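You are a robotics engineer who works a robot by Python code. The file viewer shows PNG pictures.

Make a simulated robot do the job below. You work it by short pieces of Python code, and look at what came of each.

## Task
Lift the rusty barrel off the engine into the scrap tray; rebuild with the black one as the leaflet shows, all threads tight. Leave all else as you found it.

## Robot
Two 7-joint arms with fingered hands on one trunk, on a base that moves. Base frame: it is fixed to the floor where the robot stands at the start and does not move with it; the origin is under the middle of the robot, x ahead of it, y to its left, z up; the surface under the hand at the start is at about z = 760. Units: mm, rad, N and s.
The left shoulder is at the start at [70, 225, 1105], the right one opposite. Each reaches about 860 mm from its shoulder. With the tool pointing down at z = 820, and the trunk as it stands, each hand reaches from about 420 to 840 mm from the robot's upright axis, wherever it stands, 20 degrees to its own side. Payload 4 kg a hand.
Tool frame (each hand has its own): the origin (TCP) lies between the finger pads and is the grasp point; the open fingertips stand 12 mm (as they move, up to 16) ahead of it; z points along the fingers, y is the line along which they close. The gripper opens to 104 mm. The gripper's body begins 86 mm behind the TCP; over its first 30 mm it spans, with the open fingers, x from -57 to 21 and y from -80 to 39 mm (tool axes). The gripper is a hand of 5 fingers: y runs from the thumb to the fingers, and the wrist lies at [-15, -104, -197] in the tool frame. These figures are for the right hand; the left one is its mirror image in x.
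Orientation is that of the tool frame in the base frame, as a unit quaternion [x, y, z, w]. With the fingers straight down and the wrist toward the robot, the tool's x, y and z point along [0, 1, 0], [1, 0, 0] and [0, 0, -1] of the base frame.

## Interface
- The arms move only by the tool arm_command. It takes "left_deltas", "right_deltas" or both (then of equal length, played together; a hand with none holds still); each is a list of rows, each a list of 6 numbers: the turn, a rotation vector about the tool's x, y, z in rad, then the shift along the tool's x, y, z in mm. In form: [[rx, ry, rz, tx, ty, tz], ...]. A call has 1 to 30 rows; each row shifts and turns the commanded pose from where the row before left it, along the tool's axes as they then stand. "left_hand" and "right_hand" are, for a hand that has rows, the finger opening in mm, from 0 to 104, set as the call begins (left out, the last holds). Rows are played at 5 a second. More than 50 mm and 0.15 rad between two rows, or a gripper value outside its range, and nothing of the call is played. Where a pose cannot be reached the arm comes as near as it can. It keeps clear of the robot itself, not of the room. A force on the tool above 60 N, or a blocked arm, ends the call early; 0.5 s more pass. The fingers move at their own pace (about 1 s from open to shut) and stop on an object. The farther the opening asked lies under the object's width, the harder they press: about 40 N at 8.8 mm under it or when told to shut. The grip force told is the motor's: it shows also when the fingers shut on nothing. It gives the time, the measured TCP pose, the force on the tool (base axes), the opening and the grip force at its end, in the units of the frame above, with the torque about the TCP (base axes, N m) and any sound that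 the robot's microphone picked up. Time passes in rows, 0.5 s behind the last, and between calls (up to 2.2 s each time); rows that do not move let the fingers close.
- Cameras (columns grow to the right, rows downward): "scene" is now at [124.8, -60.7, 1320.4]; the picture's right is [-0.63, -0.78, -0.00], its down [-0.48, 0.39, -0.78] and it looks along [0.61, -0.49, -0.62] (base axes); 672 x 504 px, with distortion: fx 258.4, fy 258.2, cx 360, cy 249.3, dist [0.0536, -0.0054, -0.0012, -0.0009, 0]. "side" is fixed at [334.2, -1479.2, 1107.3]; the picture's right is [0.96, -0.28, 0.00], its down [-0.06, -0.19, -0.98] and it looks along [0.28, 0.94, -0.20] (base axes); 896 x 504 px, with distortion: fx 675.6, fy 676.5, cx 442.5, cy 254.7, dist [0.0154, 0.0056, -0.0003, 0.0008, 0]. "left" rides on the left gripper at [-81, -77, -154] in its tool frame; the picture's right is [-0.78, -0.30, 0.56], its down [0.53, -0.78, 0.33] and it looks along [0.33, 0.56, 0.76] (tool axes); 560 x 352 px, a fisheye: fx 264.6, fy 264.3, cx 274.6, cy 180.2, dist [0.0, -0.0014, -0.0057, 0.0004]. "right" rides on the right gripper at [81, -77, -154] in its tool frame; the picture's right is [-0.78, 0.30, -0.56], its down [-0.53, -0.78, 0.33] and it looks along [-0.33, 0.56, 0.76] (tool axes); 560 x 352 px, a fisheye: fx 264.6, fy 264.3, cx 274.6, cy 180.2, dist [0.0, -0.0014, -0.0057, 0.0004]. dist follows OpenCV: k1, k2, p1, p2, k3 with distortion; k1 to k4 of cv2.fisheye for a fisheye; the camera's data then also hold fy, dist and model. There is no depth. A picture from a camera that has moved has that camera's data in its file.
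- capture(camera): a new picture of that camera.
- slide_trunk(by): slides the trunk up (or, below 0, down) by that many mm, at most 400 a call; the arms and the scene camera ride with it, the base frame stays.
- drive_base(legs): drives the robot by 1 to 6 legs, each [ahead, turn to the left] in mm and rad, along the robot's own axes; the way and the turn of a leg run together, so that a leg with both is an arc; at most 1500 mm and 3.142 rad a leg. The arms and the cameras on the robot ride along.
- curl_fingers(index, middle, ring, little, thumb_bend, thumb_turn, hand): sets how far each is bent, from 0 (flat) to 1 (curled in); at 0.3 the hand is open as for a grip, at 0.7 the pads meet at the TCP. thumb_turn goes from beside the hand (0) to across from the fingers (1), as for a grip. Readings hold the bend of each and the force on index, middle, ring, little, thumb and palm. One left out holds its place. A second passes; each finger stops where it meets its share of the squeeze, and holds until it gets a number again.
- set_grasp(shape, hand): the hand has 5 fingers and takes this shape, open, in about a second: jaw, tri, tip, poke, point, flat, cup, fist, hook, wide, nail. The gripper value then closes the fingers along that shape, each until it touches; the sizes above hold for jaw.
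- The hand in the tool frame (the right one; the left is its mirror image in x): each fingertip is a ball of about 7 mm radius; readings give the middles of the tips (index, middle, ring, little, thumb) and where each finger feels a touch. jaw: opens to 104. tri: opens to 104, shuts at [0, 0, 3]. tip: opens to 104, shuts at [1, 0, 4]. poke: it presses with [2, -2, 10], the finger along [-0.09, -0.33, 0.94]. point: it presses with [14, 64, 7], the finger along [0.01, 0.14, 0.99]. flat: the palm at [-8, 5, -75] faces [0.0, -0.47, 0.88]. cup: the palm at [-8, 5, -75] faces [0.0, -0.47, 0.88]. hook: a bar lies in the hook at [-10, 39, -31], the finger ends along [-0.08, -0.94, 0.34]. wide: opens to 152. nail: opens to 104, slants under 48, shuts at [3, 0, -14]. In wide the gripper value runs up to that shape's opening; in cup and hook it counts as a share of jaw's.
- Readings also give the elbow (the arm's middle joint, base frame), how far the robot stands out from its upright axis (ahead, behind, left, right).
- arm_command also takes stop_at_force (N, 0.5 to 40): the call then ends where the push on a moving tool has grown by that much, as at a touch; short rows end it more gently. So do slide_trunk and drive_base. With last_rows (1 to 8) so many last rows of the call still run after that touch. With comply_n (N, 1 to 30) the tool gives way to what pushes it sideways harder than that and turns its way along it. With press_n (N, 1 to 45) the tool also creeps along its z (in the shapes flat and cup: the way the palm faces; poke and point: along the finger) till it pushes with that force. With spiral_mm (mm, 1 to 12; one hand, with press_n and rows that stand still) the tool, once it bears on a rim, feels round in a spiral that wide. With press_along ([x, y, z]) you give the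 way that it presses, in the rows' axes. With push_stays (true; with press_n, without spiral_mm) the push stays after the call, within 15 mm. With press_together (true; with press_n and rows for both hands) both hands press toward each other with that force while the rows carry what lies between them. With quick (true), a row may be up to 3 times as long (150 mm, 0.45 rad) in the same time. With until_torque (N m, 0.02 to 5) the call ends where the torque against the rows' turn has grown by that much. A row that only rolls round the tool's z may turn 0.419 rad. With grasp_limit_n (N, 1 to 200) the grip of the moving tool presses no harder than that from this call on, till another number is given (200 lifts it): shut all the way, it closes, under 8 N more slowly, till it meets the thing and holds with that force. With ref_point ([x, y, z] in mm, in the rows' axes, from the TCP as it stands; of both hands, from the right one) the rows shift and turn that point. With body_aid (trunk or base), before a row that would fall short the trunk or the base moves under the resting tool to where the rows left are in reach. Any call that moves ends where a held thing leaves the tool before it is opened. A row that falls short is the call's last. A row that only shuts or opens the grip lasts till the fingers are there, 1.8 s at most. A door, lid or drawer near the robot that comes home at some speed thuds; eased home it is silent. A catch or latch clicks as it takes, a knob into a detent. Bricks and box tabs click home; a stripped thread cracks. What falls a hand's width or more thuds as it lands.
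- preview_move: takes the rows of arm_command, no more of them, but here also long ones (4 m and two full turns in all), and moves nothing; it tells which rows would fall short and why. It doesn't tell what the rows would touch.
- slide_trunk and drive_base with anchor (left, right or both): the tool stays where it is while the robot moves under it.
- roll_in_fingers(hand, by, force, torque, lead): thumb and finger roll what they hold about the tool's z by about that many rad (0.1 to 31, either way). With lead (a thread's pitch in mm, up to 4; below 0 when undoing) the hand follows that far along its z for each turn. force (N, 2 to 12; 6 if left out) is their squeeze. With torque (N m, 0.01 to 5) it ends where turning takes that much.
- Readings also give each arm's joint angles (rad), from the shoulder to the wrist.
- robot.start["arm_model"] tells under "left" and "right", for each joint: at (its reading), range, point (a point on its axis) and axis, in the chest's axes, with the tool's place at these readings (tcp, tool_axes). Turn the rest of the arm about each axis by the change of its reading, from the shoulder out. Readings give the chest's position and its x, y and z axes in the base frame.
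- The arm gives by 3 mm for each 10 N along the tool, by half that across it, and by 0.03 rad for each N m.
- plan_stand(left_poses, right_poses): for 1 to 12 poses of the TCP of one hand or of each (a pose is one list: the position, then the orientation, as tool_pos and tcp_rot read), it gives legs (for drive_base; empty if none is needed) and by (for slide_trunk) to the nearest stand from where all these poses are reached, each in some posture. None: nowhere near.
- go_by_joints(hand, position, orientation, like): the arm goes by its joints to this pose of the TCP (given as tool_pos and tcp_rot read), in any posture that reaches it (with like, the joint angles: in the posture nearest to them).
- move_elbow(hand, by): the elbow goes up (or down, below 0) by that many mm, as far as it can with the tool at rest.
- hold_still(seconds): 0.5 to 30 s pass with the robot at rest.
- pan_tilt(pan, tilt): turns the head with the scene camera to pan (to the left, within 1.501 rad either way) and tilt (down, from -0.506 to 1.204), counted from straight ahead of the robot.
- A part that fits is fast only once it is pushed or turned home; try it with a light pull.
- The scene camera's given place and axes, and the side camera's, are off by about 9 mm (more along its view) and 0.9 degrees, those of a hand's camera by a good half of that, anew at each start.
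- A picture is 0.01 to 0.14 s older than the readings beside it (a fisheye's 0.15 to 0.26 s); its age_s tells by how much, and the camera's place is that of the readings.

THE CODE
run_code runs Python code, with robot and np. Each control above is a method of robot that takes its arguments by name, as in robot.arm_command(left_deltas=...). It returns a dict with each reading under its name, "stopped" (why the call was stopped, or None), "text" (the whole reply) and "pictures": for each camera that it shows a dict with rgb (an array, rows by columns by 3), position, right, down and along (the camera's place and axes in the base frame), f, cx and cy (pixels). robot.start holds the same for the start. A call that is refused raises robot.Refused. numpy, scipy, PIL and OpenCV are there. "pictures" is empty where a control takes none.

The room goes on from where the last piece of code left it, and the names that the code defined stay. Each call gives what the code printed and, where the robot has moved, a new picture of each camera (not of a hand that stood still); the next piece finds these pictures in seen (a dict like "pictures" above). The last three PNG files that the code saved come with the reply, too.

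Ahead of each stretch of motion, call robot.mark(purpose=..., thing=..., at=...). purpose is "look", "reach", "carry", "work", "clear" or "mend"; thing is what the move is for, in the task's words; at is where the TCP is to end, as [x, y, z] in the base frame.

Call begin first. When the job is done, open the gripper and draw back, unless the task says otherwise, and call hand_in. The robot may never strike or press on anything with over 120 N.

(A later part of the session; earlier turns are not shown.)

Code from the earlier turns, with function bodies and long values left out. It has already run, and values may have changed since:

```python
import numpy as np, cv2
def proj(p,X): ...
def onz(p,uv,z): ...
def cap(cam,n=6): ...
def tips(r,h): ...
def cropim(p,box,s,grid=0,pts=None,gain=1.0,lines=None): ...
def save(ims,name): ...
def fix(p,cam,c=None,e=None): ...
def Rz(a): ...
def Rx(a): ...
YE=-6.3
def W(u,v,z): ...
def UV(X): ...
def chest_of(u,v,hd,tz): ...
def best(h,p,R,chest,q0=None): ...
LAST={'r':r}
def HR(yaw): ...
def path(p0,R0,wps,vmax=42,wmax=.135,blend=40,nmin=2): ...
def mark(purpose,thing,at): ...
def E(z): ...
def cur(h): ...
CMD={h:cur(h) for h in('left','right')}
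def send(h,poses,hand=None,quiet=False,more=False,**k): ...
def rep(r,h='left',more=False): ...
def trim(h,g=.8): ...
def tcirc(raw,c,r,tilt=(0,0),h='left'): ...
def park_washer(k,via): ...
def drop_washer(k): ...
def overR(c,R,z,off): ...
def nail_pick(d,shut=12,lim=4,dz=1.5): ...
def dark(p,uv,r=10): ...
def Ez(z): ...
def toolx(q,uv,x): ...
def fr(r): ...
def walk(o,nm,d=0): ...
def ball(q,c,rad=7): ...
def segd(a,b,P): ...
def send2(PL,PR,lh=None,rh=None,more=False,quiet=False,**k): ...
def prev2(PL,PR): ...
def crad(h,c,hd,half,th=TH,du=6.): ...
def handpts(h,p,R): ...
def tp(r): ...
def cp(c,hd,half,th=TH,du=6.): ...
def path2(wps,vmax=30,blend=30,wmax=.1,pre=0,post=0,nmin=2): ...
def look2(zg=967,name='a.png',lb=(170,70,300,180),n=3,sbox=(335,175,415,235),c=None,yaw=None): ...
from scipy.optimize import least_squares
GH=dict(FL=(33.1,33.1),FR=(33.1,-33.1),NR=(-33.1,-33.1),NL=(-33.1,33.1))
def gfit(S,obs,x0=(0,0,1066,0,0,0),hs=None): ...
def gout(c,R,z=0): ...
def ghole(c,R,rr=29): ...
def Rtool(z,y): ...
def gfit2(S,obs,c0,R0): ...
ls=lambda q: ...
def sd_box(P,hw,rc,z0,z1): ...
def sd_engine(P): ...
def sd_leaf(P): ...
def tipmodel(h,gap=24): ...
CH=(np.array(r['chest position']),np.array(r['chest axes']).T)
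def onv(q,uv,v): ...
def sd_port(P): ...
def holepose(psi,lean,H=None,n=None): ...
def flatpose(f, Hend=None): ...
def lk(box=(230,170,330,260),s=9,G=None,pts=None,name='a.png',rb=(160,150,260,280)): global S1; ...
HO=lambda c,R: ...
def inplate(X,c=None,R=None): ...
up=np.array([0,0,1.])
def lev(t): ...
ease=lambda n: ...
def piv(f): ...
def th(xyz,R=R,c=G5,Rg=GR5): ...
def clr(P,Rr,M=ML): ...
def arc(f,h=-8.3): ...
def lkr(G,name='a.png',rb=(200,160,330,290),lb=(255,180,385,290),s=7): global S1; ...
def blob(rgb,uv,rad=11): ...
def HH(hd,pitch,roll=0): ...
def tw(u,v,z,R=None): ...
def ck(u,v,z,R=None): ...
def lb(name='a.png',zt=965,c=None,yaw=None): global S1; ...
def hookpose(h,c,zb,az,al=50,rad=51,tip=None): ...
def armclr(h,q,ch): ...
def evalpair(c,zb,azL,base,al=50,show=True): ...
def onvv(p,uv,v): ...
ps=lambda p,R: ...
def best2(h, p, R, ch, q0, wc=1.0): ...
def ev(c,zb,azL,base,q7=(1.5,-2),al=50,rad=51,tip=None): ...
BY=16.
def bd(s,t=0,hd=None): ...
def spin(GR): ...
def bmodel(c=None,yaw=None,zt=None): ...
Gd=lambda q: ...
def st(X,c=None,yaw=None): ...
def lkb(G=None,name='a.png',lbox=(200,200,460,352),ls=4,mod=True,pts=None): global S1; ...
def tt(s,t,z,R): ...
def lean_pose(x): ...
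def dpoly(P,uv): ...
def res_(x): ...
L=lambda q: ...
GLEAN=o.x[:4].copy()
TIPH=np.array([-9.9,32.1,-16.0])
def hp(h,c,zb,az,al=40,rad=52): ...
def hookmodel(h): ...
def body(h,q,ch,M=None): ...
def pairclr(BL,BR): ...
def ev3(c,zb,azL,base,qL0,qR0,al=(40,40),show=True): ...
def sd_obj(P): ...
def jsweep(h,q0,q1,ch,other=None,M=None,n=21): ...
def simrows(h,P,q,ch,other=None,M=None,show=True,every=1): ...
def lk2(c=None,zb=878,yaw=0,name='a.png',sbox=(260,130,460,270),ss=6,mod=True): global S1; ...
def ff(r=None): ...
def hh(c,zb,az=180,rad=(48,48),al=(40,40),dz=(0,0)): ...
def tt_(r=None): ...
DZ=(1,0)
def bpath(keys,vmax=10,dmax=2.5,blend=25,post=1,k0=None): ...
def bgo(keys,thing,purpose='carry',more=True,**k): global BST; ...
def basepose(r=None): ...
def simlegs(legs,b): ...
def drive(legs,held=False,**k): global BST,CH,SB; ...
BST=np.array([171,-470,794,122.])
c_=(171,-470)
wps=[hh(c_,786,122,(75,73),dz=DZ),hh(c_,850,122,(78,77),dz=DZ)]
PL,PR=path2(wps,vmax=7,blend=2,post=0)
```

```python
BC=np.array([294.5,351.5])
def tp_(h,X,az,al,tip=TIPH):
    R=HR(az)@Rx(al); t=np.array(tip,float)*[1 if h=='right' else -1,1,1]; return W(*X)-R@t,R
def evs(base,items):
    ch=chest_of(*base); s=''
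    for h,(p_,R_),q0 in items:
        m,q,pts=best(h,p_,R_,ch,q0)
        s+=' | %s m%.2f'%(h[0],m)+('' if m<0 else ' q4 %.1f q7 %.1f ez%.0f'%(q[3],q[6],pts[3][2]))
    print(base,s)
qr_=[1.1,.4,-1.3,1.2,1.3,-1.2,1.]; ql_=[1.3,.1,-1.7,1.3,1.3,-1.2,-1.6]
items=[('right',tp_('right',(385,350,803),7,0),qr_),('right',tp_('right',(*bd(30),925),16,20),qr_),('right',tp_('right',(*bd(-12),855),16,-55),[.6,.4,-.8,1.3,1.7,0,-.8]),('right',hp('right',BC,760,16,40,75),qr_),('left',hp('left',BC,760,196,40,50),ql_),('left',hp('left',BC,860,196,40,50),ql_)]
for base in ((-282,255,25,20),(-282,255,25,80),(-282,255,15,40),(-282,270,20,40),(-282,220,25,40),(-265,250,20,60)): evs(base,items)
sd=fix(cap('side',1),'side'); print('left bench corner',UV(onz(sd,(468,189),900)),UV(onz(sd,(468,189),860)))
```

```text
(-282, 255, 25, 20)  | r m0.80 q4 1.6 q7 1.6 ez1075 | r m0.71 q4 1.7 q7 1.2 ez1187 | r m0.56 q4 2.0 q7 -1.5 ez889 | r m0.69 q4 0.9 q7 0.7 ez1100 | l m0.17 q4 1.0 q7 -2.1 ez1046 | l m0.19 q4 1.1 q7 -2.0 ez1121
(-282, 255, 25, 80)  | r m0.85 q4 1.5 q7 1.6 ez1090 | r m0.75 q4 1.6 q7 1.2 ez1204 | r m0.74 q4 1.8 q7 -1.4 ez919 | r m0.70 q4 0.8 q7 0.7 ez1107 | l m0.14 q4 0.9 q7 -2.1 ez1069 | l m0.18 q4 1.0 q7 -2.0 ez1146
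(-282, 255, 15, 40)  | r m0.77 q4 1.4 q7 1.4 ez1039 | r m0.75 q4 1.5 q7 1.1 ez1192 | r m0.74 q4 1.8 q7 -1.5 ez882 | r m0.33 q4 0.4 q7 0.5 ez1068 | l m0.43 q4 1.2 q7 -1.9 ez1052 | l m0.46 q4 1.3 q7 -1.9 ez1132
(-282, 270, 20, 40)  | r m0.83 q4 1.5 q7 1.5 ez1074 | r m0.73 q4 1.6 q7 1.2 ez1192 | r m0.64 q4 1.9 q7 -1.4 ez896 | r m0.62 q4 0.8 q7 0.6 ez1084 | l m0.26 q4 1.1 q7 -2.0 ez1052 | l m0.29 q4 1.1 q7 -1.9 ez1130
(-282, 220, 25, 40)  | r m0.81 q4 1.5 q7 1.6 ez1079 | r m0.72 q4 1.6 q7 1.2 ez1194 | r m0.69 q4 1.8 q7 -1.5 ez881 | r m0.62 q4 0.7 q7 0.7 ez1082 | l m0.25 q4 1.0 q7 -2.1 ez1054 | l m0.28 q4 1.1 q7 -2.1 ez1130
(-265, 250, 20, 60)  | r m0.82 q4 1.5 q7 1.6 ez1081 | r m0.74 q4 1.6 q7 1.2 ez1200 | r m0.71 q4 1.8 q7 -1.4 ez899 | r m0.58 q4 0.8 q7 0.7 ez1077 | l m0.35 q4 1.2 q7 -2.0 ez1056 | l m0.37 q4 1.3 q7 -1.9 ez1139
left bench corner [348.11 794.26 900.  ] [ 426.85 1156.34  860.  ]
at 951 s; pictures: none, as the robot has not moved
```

```python
wps=[(tp_('left',(120,-370,960),135,40),tp_('right',(205,-535,960),-50,32)),(tp_('left',(95,-270,1085),160,40),tp_('right',(160,-535,1085),-27,15))]
PL,PR=path2(wps,vmax=32,blend=50,wmax=.1); prev2(PL,PR)
r=LAST['r']; QR=simrows('right',PR,r['right_joint angles'],CH); QL=simrows('left',PL,r['left_joint angles'],CH,[body('right',q,CH) for q in QR])
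legs=[[-70.,float(np.radians(104.6))],[425.,0.],[143.,float(np.radians(-71))]]
print(simlegs(legs,SB))
```

```text
11 every row is in reach
left fingertips at the last pose, as now bent (base frame): [[594.0, -652.0, 1084.0], [587.0, -669.0, 1078.0], [580.0, -686.0, 1085.0], [557.0, -696.0, 1072.0], [587.0, -603.0, 1093.0]]
right fingertips at the last pose, as now bent (base frame): [[631.0, -925.0, 1084.0], [623.0, -941.0, 1077.0], [609.0, -954.0, 1084.0], [615.0, -981.0, 1079.0], [671.0, -902.0, 1104.0]]
right {'bench': (75, 0), 'black': (766, 2), 'head': (607, 0), 'wall': (115, 0), 'engine': (431, 10), 'leaf': (123, 0)} err 0.0 margin 0.41 [ 1.38  0.73 -1.45  2.03  1.05 -1.6   1.49]
left {'bench': (76, 0), 'black': (498, 5), 'head': (390, 0), 'wall': (202, 0), 'engine': (178, 0), 'leaf': (86, 7), 'other': (99, 0)} err 0.0 margin 0.34 [ 1.6   0.6  -1.66  2.17  1.5  -1.49 -1.66]
[(-351, -298, 90.0), (-351, 127, 90.0), (-273, 236, 19.0)]
at 951 s; pictures: scene, side
```

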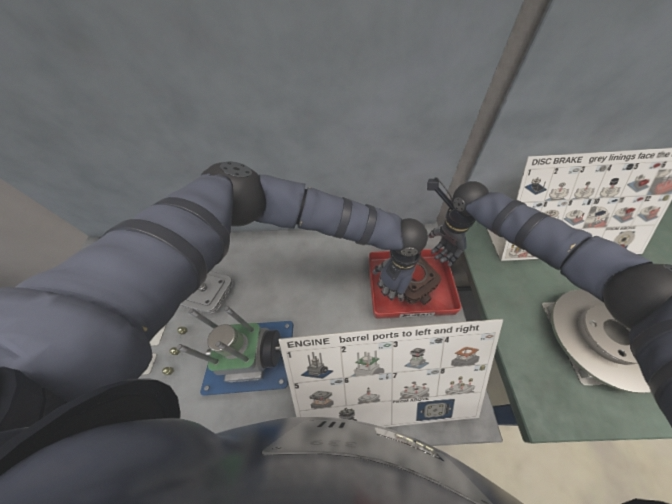

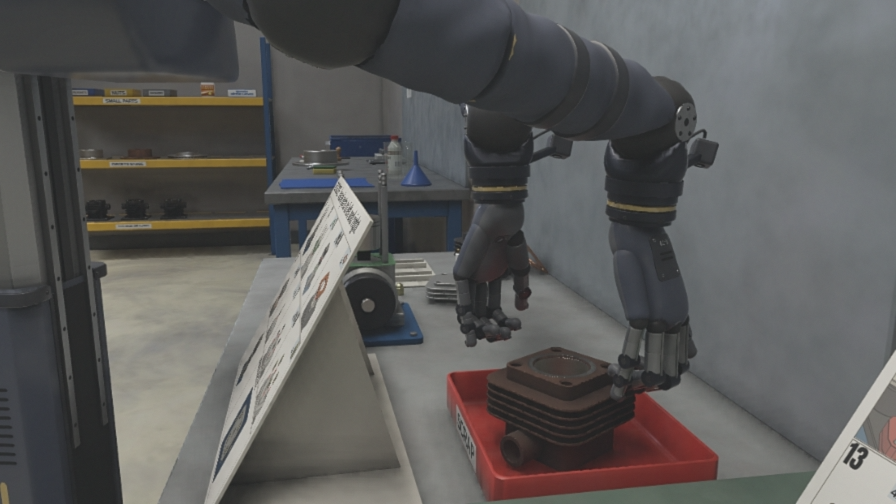

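```python
mark('clear','rusty barrel',PL[-1][0]); r=send2(PL,PR)
legs[1][0]=438.
mark('reach','copper head gasket',W(230,270,1085))
r=drive(legs)
```

```text
t 953.6 left uvz [ 133.88 -272.16 1090.7 ] rpy [  5.24  39.61 161.85] F [ 0.08  0.21 -0.4 ] M [-0.    0.02 -0.01] gap 35.8 grip 0.0 stop: None
t 953.6 right uvz [ 135.28 -510.84 1078.4 ] rpy [  1.54  14.73 -26.91] F [ 0.38  0.24 -0.3 ] M [ 0.   -0.02  0.  ] gap 35.7 grip 0.1 stop: None
base [-266.7  244.5   17.4] stop None
t 963.8 left uvz [ 108.7   465.33 1092.2 ] rpy [   5.29   39.6  -166.45] F [-1.05  0.39  0.5 ] M [ 0.03 -0.01  0.01] gap 35.8 grip 0.0 stop: None
    ff [0.1, 0.0, 0.0, 0.1, 0.0, 0.0] tips [-8.0, 32.5, -16.9] [-49.3, 49.5, -41.8] q [1.618, 0.606, -1.679, 2.159, 1.506, -1.473, -1.684] elbow [ -49.4   726.36 1339.1 ] chest z 1325.9 []
t 963.8 right uvz [ 235.9   262.77 1077.1 ] rpy [ 1.61 14.71  4.87] F [ 0.2   0.02 -0.1 ] M [0.01 0.   0.02] gap 35.7 grip 0.0 stop: None
    ff [0.1, 0.1, 0.1, 0.0, 0.1, 0.1] tips [7.5, 32.7, -15.3] [49.1, 48.0, -41.6] q [1.389, 0.719, -1.457, 2.014, 1.058, -1.595, 1.491] elbow [ 170.38  -67.82 1279.4 ] chest z 1325.9 []
at 964 s; pictures: scene, right, left, side
```

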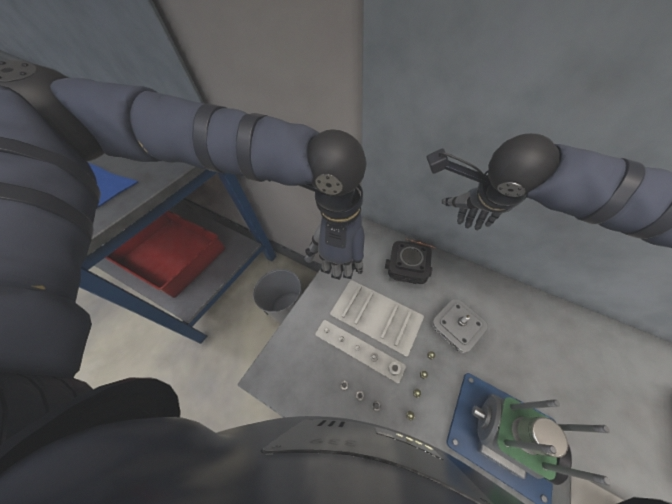

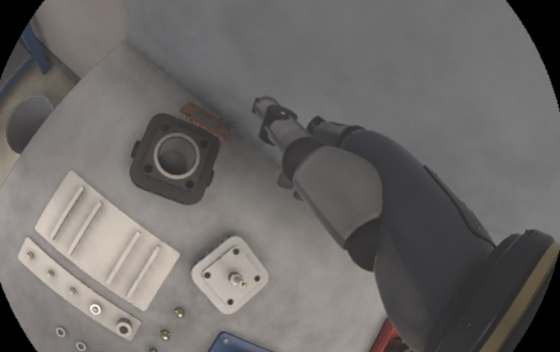

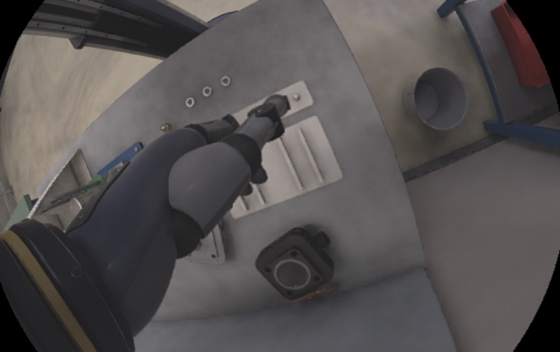

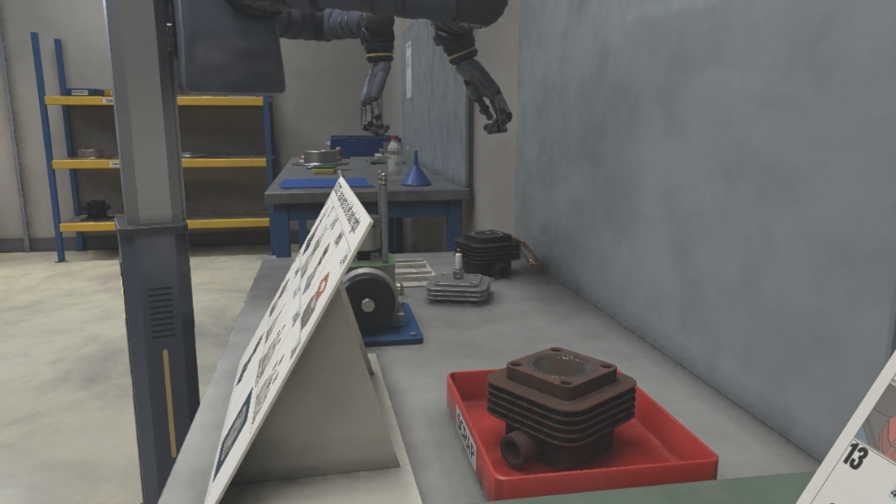

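```python
def trunk(by,held=False,**k):
    global CH,BST
    r=robot.slide_trunk(by=by,**k); LAST['r']=r
    for h in ('left','right'): CMD[h]=(CMD[h][0]+by*up,CMD[h][1])
    if held: BST=BST+[0,0,by,0]
    CH=(np.array(r['chest position'],float),np.array(r['chest axes'],float).T); rep(r,'left',True); rep(r,'right',True); return r
mark('reach','copper head gasket',W(236,263,947))
r=trunk(-130.)
S1={k:fix(cap(k,4),k) for k in ['left','right','scene','side']}
Gc,GR=lean_pose(GLEAN); WALL=np.array([W(432,v,760.4) for v in np.linspace(200,550,20)])
L=lambda q:[proj(q,gout(Gc,GR)),proj(q,ghole(Gc,GR)),proj(q,WALL)]+[proj(q,l) for l in bmodel()]
save([cropim(S1['right'],(90,90,290,280),5,10,None,1.8,L(S1['right'])),cropim(S1['left'],(240,230,400,352),5,10,None,1.8,L(S1['left']))],'a.png')
```

```text
t 966.1 left uvz [108.78 464.64 960.6 ] rpy [   5.37   39.77 -166.32] F [0.7  0.08 0.2 ] M [ 0.02 -0.02  0.01] gap 35.8 grip 0.0 stop: None
    ff [0.0, 0.0, 0.1, 0.0, 0.1, 0.1] tips [-8.0, 32.5, -16.9] [-49.3, 49.5, -41.8] q [1.618, 0.606, -1.677, 2.159, 1.508, -1.475, -1.684] elbow [ -48.84  727.73 1207.8 ] chest z 1196.5 []
t 966.1 right uvz [235.98 262.98 948.1 ] rpy [ 1.59 14.71  4.71] F [-0.34  0.36 -0.3 ] M [-0.02 -0.01 -0.06] gap 35.7 grip 0.1 stop: None
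    ff [0.0, 0.0, 0.0, 0.0, 0.0, 0.1] tips [7.5, 32.7, -15.3] [49.1, 48.0, -41.6] q [1.391, 0.719, -1.459, 2.014, 1.059, -1.593, 1.491] elbow [ 171.13  -67.33 1150.8 ] chest z 1196.5 []
at 966 s; pictures: scene, right, left, side, a.png
```

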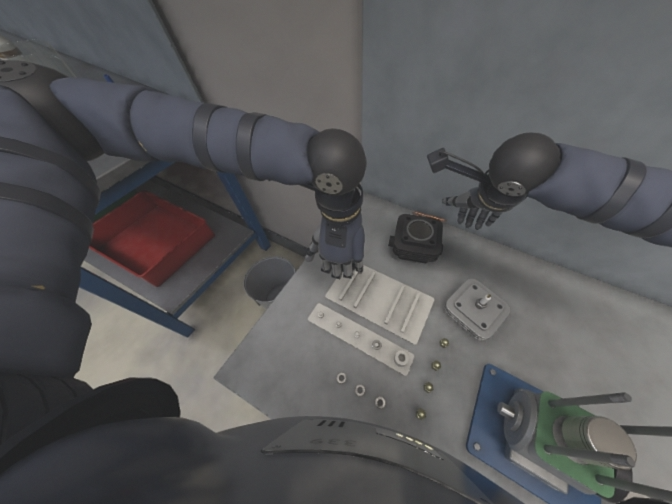

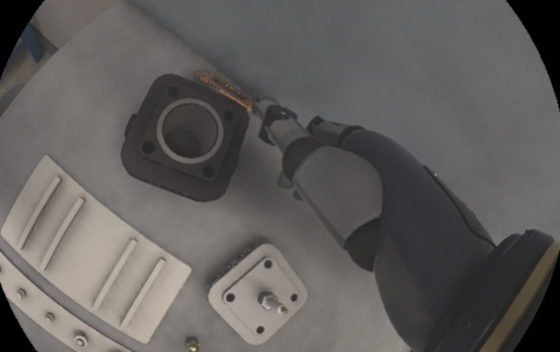

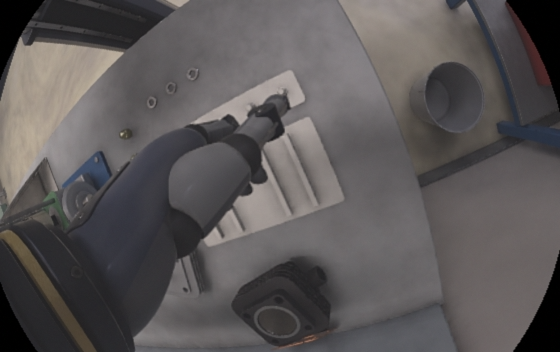

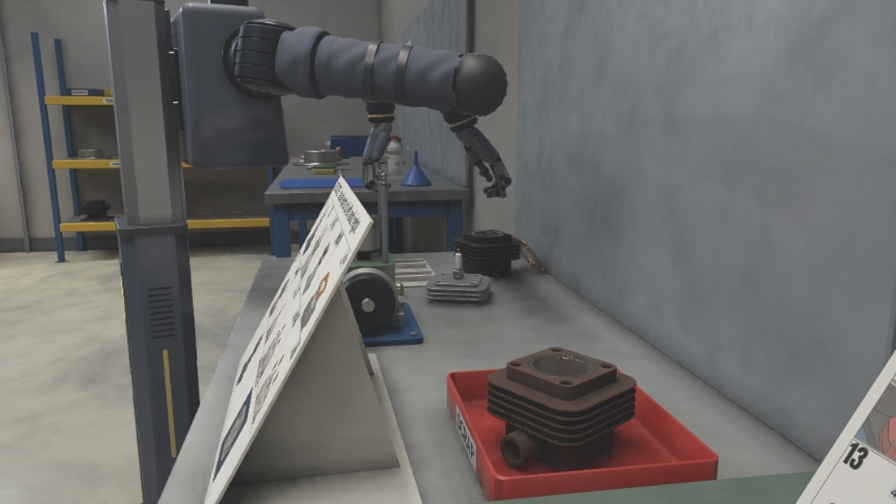

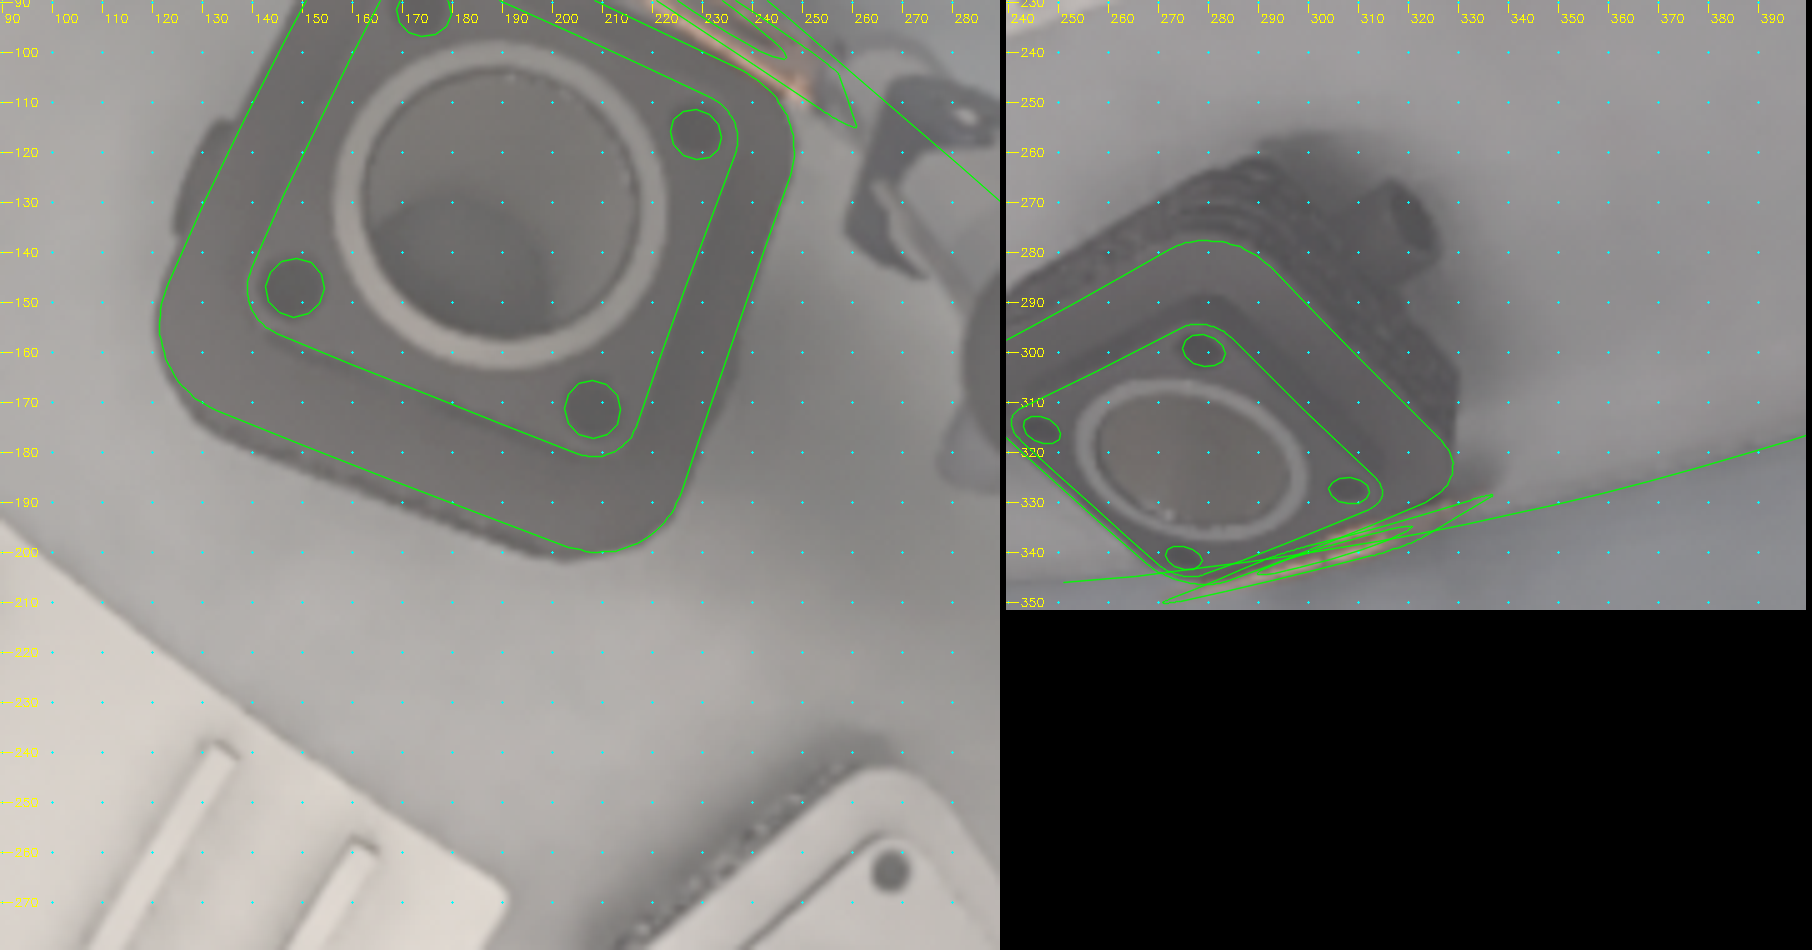

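```python
R_A=tp_('right',(378,355,880),7,2)
r=LAST['r']
PR=path(*CMD['right'],[tp_('right',(350,340,925),7,6),R_A],vmax=26,blend=40); PR+=[PR[-1]]
QR=simrows('right',PR,r['right_joint angles'],CH,[body('left',r['left_joint angles'],CH)])
mark('reach','copper head gasket',R_A[0]); r=send('right',PR,more=True)
S1={k:fix(cap(k,4),k) for k in ['left','right','scene','side']}
L=lambda q:[proj(q,gout(Gc,GR)),proj(q,ghole(Gc,GR)),proj(q,WALL)]+[proj(q,l) for l in bmodel()[:2]]
save([cropim(S1['right'],(200,110,380,290),6,10,proj(S1['right'],tips(r,'right')),1.8,L(S1['right']))],'a.png')
```

```text
right {'bench': (81, 8), 'black': (22, 8), 'head': (144, 0), 'wall': (8, 8), 'engine': (66, 8), 'leaf': (152, 0), 'other': (103, 0)} err 0.0 margin 0.43 [ 1.3   0.4  -1.58  1.5   0.72 -1.3   1.42]
t 968.3 right uvz [345.05 358.53 864.3 ] rpy [0.45 1.82 6.63] F [ 0.25 -0.48  0.4 ] M [ 0.   -0.01 -0.02] gap 35.7 grip 0.0 stop: None
    ff [0.0, 0.0, 0.1, 0.0, 0.1, 0.0] tips [7.5, 32.7, -15.3] [49.1, 48.0, -41.6] q [1.292, 0.408, -1.571, 1.508, 0.712, -1.312, 1.422] elbow [ 183.49   31.22 1108.  ] chest z 1194.6 ['f: [1.571, -2.269]']
at 968 s; pictures: scene, right, side, a.png
```

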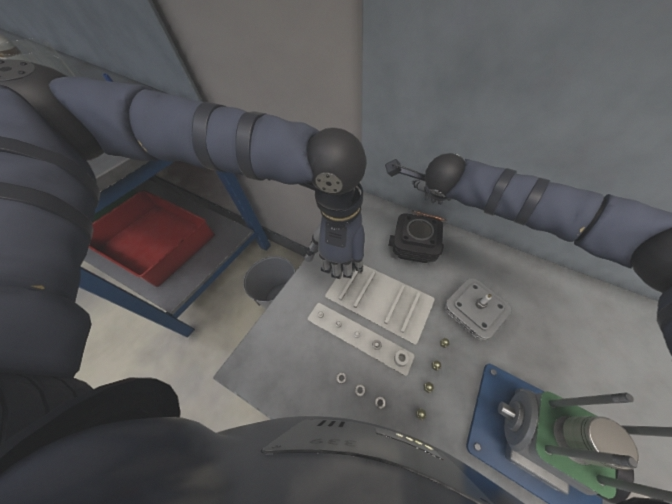

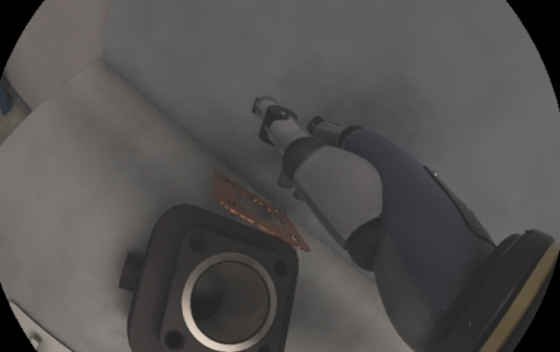

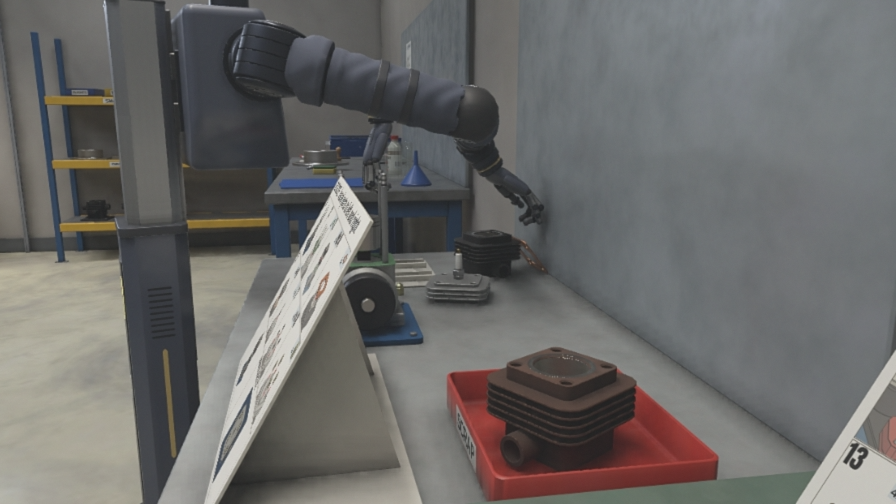

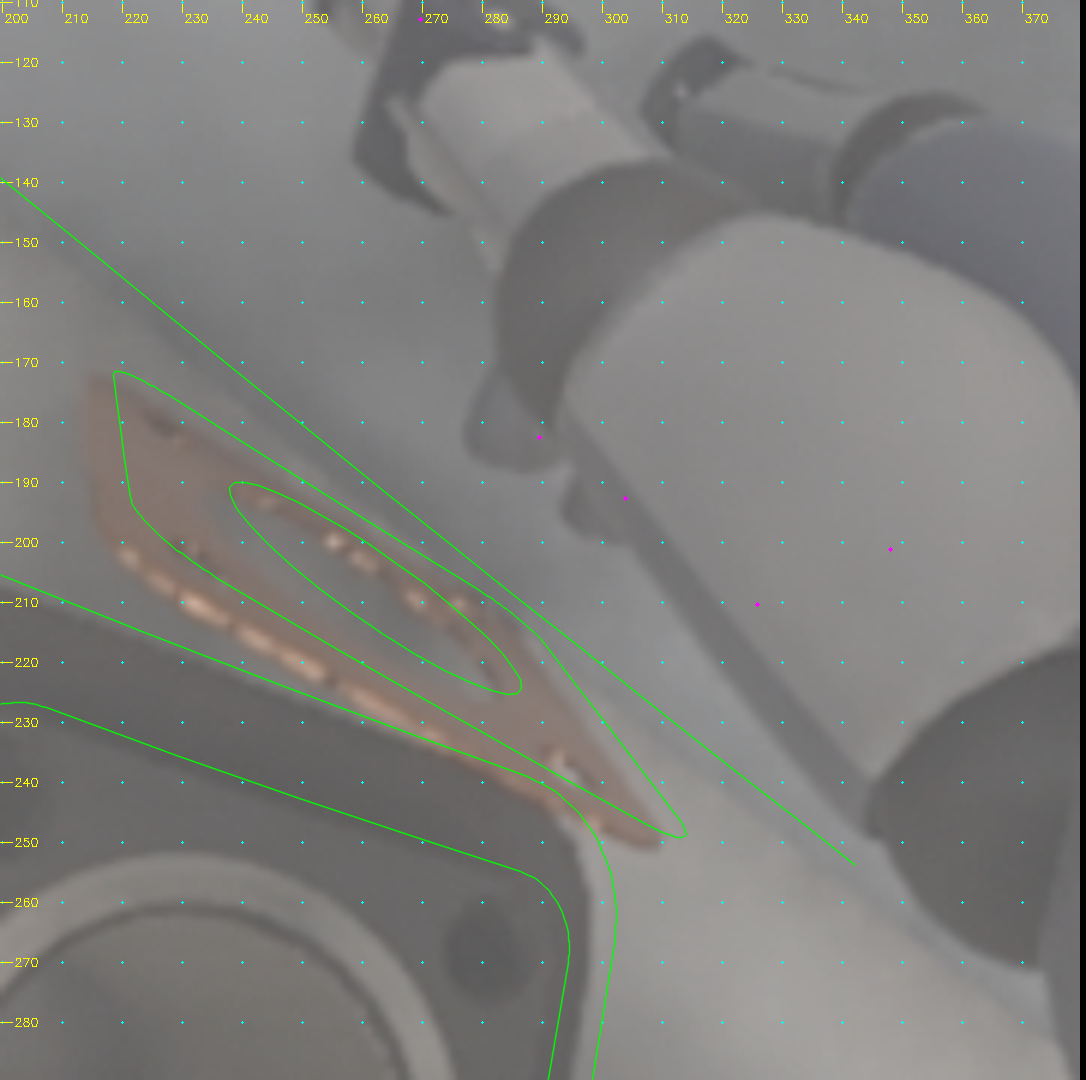

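```python
S1={k:fix(cap(k,8),k) for k in ['left','right','side']}
print(UV(cur('right')[0]),UV(CMD['right'][0]))
save([cropim(S1['right'],(200,160,330,270),10,10,None,2.2,None)],'a.png')
save([cropim(S1['right'],(90,40,400,352),3,20,None,2.0,L(S1['right'])+[proj(S1['right'],l) for l in bmodel()[2:]])],'b.png')
```

```text
[344.86 359.67 864.59] [344.4  360.85 865.13]
at 968 s; pictures: a.png, b.png
```

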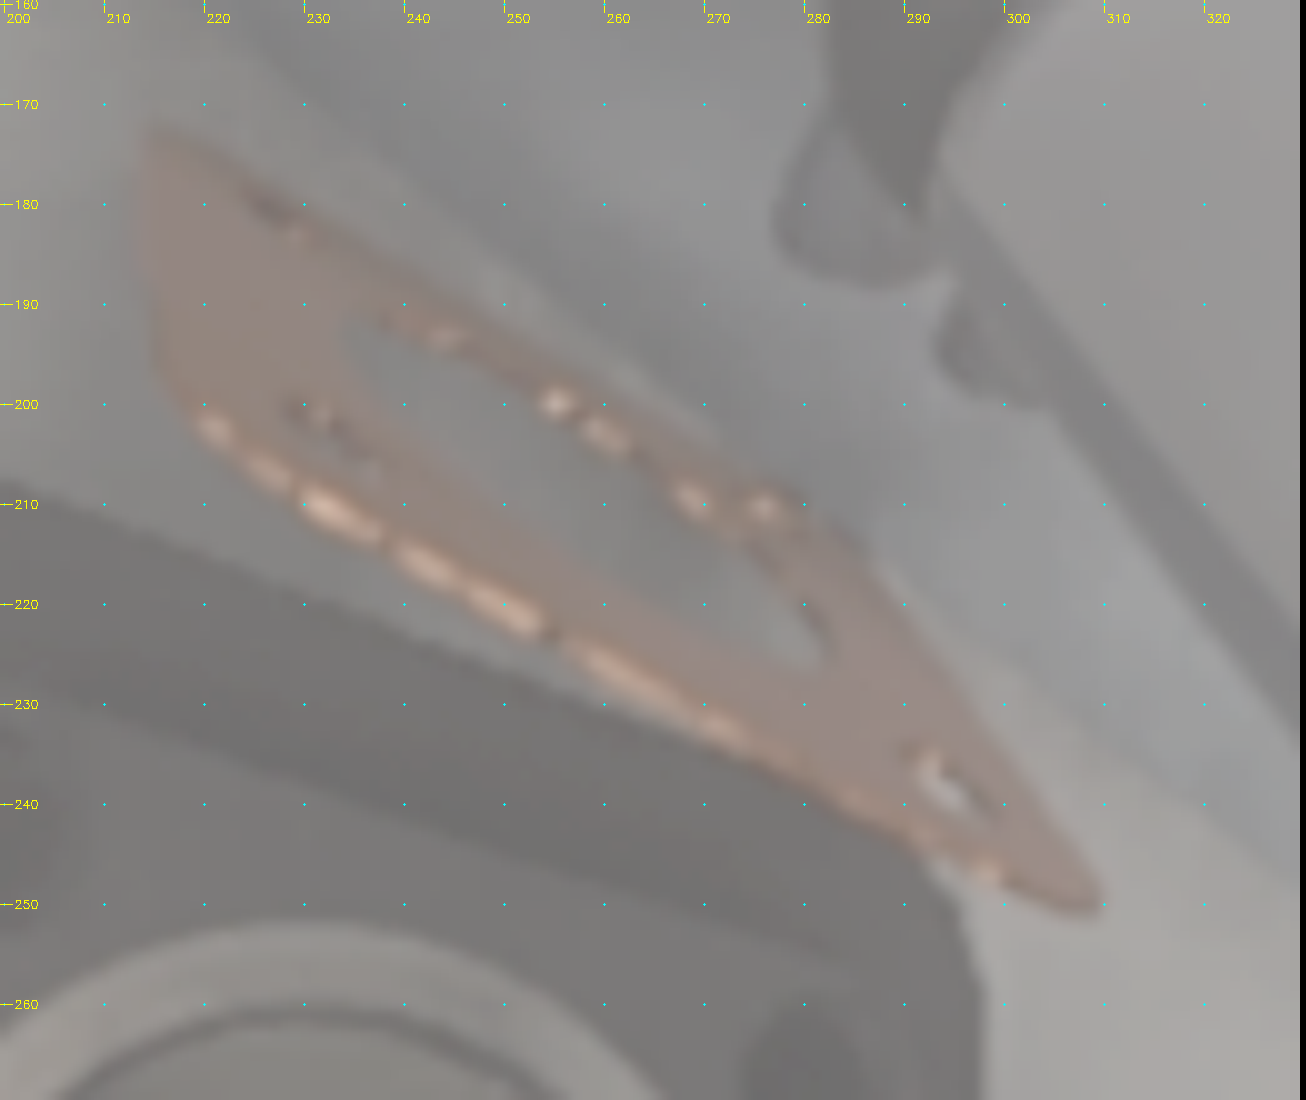

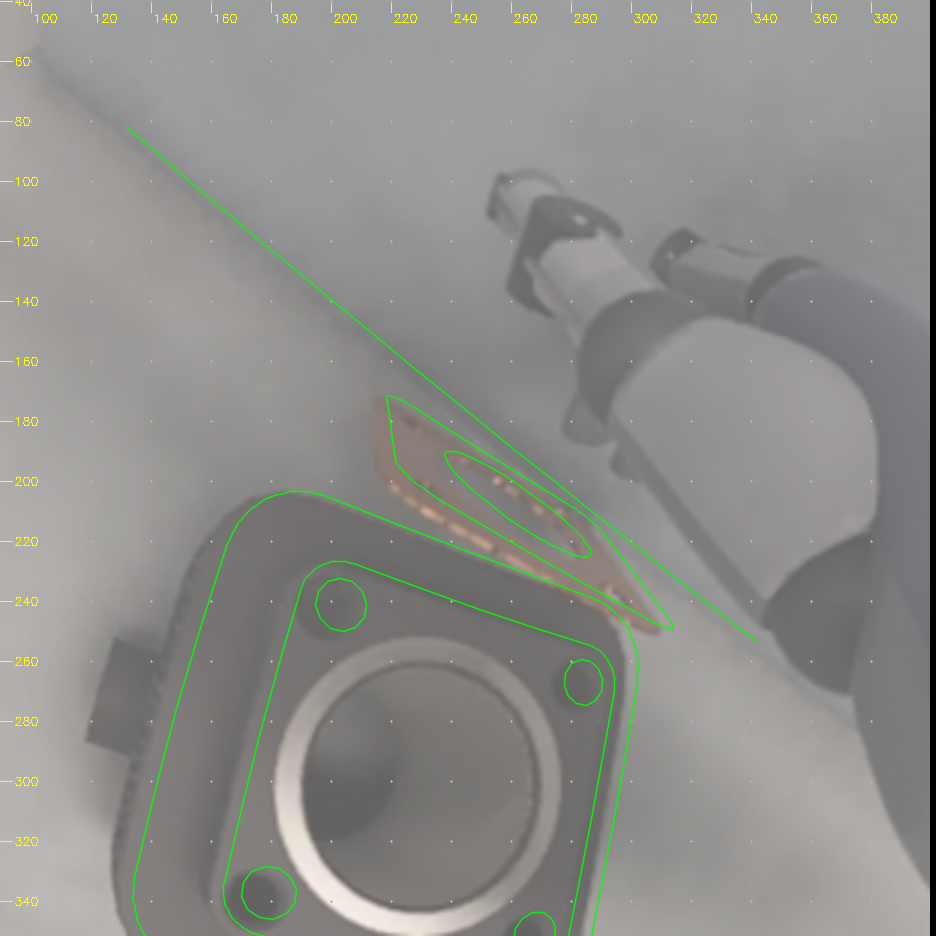

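```python
SH=np.array([3.3,0.0])
def res_(x):
    c,Rg=lean_pose(x); q=S1['right']; o=[]
    for k,uv in (('FL',(232,202.5)),('NL',(294.5,238.3)),('FR',(226.5,180.5)),('NR',(276,210))): o+=list(proj(q,c+Rg@np.r_[GH[k],0])-SH-uv)
    P=proj(q,gout(c,Rg))-SH
    for uv in ((214.2,172),(213.3,185),(215.5,197),(232,211.5),(262,228),(309.7,250.5),(297,231),(285,213.5),(250,193)): o.append(dpoly(P,np.array(uv)))
    P=proj(q,ghole(c,Rg))-SH
    for uv in ((233.5,192),(281.5,226.5),(255,216),(260,203.5)): o.append(dpoly(P,np.array(uv)))
    return np.array(o)
o=least_squares(res_,GLEAN); print(o.x,np.round(o.fun,1)); GLEAN=o.x.copy()
Gc,GR=lean_pose(GLEAN); print('centre',UV(Gc),'top edge',UV(Gc+GR@[0,49.7,0]),'bore top',UV(Gc+GR@[0,29,0]),st(Gc+GR@[0,29,0]),'corner',UV(Gc+GR@[-38,-49.7,0]))
print('wall',[UV(onz(S1['right'],np.array(uv)+SH,760.4)) for uv in ((130,83),(200,141),(310,233),(340,256))])
print('bore r',[np.linalg.norm(st(onz(S1['right'],np.array(uv)+SH,848))[:2]) for uv in ((230,260),(190.5,303),(269,303),(230,344),(230,252))])
rep(robot.curl_fingers(little=.25,hand='right'),'right',True); print(LAST['r']['right_fingertips'])
```

```text
[421.86 356.24   8.61  50.36] [ 0.3  2.  -1.  -0.1 -0.   1.1 -0.3  0.6  0.1  0.9  0.1  0.4  0.5  0.9  0.2  0.8  0.8  0.6  0.7  0.6  0.6]
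centre [390.51 351.5  799.47] top edge [359.16 346.75 837.75] bore top [372.22 348.73 821.81] [ 73.9 -24.1 -26.2] corner [427.55 318.67 761.2 ]
wall [array([432.47, 546.78, 760.4 ]), array([433.2 , 436.88, 760.4 ]), array([429.71, 258.5 , 760.4 ]), array([430.27, 196.34, 760.4 ])]
bore r [28.650305408494336, 30.0, 28.963770472782027, 31.240518561637224, 34.31399131549695]
t 969.2 right uvz [344.66 358.38 864.4 ] rpy [0.45 1.82 6.63] F [ 0.14  0.52 -0.3 ] M [ 0.03 -0.02  0.02] gap 35.7 grip 0.1 stop: None
    ff [0.1, 0.1, 0.1, 0.0, 0.1, 0.0] tips [7.5, 32.7, -15.3] [49.1, 48.0, -41.6] q [1.292, 0.41, -1.571, 1.51, 0.71, -1.312, 1.424] elbow [ 183.68   30.44 1109.1 ] chest z 1194.6 []
[[7.5, 32.7, -15.3], [-9.8, 37.2, -9.3], [-29.0, 30.7, -15.4], [-48.7, 59.5, -21.4], [49.1, 48.0, -41.6]]
at 969 s; pictures: scene, side
```

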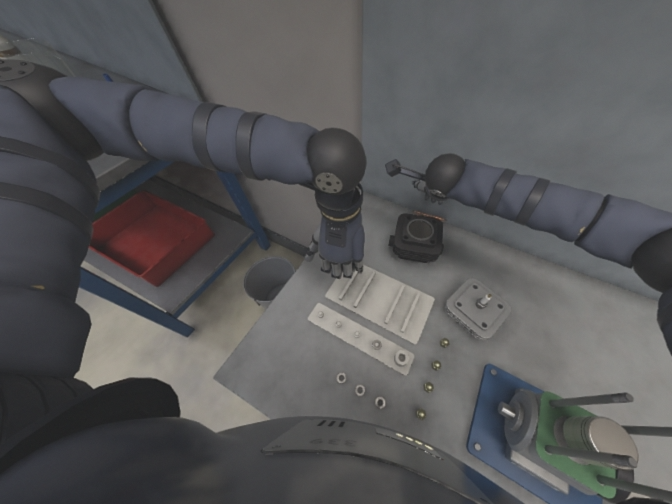

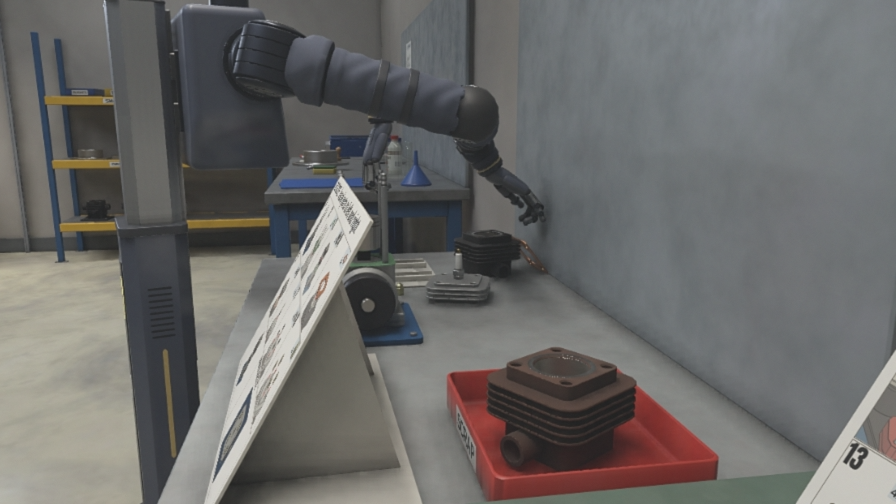

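```python
def fingers_r():
    ch=[[(7.5,32.7,-15.3,7),(8.5,52,-20.5,8),(9,64,-45,9),(9,29,-82,12)],[(-9.8,37.2,-9.3,7),(-10,57,-15,8),(-10,67,-44,9),(-10,29,-82,12)],[(-29,30.7,-15.4,7),(-29,50,-20.5,8),(-28,63,-45,9),(-28,29,-82,12)],
        [(-48.7,60,-21.6,7),(-48,62,-39,7.5),(-47,55,-58,8),(-46,27,-84,11)],[(49,48,-41.6,7),(47,27,-45,9),(36,-2,-70,13),(22,-15,-90,18),(8,-30,-115,18)],[(0,14,-85,12),(-40,14,-85,12)]]
    return [np.vstack([np.linspace(a,b,6) for a,b in zip(c[:-1],c[1:])]) for c in ch]
FM=fingers_r(); FN=['idx','mid','ring','lit','thumb','palm']
def sd_gasket(P,c,Rg):
    X=(P-c)@Rg; a=np.abs(X[:,:2])-36.7; do=np.linalg.norm(np.maximum(a,0),axis=1)+np.minimum(a.max(1),0)-13; di=29-np.linalg.norm(X[:,:2],axis=1)
    return np.hypot(np.maximum(np.maximum(do,di),0),np.maximum(np.abs(X[:,2])-1,0))
def sd_barrel(P,c=None,yaw=None,zb=760.4):
    c=BC if c is None else c; yaw=BY if yaw is None else yaw; X=(P-W(c[0],c[1],zb))@Rz(YE+yaw)
    def bx(hw,rc,z0,z1,bore=0):
        a=np.abs(X[:,:2])-(hw-rc); d=np.linalg.norm(np.maximum(a,0),axis=1)+np.minimum(a.max(1),0)-rc; d=np.maximum(d,29.5-np.linalg.norm(X[:,:2],axis=1)); dz=np.maximum(z0-X[:,2],X[:,2]-z1)
        return np.hypot(np.maximum(d,0),np.maximum(dz,0))+np.minimum(np.maximum(d,dz),0)
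    return np.minimum(bx(43,10,0,87.4),bx(60,20,37,75))
T2=np.array([-10.7,31.7,-15.3])
def gp(du,z,al,az=8.6):
    a=np.radians(az); c=UV(Gc); return tp_('right',(c[0]+du*np.cos(a),c[1]+du*np.sin(a),z),az,al,T2)
def clr(pose_,G=None):
    p_,R_=pose_; s=''
    for nm,f_ in (('gas',lambda P:sd_gasket(P,*(G or (Gc,GR)))),('bar',sd_barrel),('wall',lambda P:431-np.array([UV(x)[0] for x in P])),('bench',lambda P:P[:,2]-760.4)):
        d=[(f_(p_+M[:,:3]@R_.T)-M[:,3]).min() for M in FM]; s+=' %s %.1f(%s)'%(nm,min(d),FN[int(np.argmin(d))])
    return s
for k in [(-6,840,-6),(-4,822,-8),(-3.5,814,-8),(-5,807,-5),(-9,803,2),(-15,801,10),(-18,804,18),(-18,809,22),(-18,814,25)]: print(k,clr(gp(*k)))
```

```text
(-6, 840, -6)  gas 12.5(ring) bar 16.6(ring) wall 5.8(mid) bench 67.2(mid)
(-4, 822, -8)  gas 2.6(ring) bar 13.0(thumb) wall 4.9(lit) bench 49.4(mid)
(-3.5, 814, -8)  gas 0.6(ring) bar 6.3(thumb) wall 4.4(lit) bench 41.4(mid)
(-5, 807, -5)  gas 1.3(ring) bar 3.1(thumb) wall 4.2(mid) bench 34.1(mid)
(-9, 803, 2)  gas 0.8(thumb) bar 4.8(thumb) wall 4.6(mid) bench 29.4(mid)
(-15, 801, 10)  gas 0.5(thumb) bar 5.4(thumb) wall 7.1(mid) bench 26.7(mid)
(-18, 804, 18)  gas 1.5(lit) bar 4.2(ring) wall 7.4(mid) bench 27.5(mid)
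(-18, 809, 22)  gas -1.2(ring) bar 4.3(ring) wall 6.4(mid) bench 30.8(mid)
(-18, 814, 25)  gas -5.2(ring) bar 4.3(ring) wall 5.8(mid) bench 34.6(mid)
at 969 s; pictures: none, as the robot has not moved
```

```python
r=robot.curl_fingers(thumb_turn=0.,hand='right'); rep(r,'right',True); print(r['right_fingertips'],r['right_bend'])
S1={k:fix(cap(k,4),k) for k in ['left','right','side','scene']}
p_,R_=cur('right'); TH=p_+FM[4][::6,:3]@R_.T
save([cropim(S1['right'],(230,70,400,290),4,20,proj(S1['right'],TH)-SH,1.8),cropim(S1['side'],(480,150,560,280),7,10,proj(S1['side'],np.vstack([TH,tips(r,'right')])),1.5)],'a.png')
```

```text
t 970.1 right uvz [344.67 358.28 864.4 ] rpy [0.45 1.82 6.63] F [-0.17  0.59  0.2 ] M [ 0.03  0.   -0.01] gap 41.5 grip 0.1 stop: None
    ff [0.0, 0.0, 0.0, 0.0, 0.0, 0.0] tips [7.5, 32.7, -15.3] [50.8, 52.4, -48.3] q [1.292, 0.41, -1.571, 1.51, 0.71, -1.312, 1.424] elbow [ 183.68   30.44 1109.1 ] chest z 1194.6 []
[[7.5, 32.7, -15.3], [-9.8, 37.2, -9.3], [-29.0, 30.7, -15.4], [-48.7, 59.5, -21.4], [50.8, 52.4, -48.3]] [0.59, 0.53, 0.58, 0.27, 0.74, 0.09]
at 970 s; pictures: scene, right, side, a.png
```

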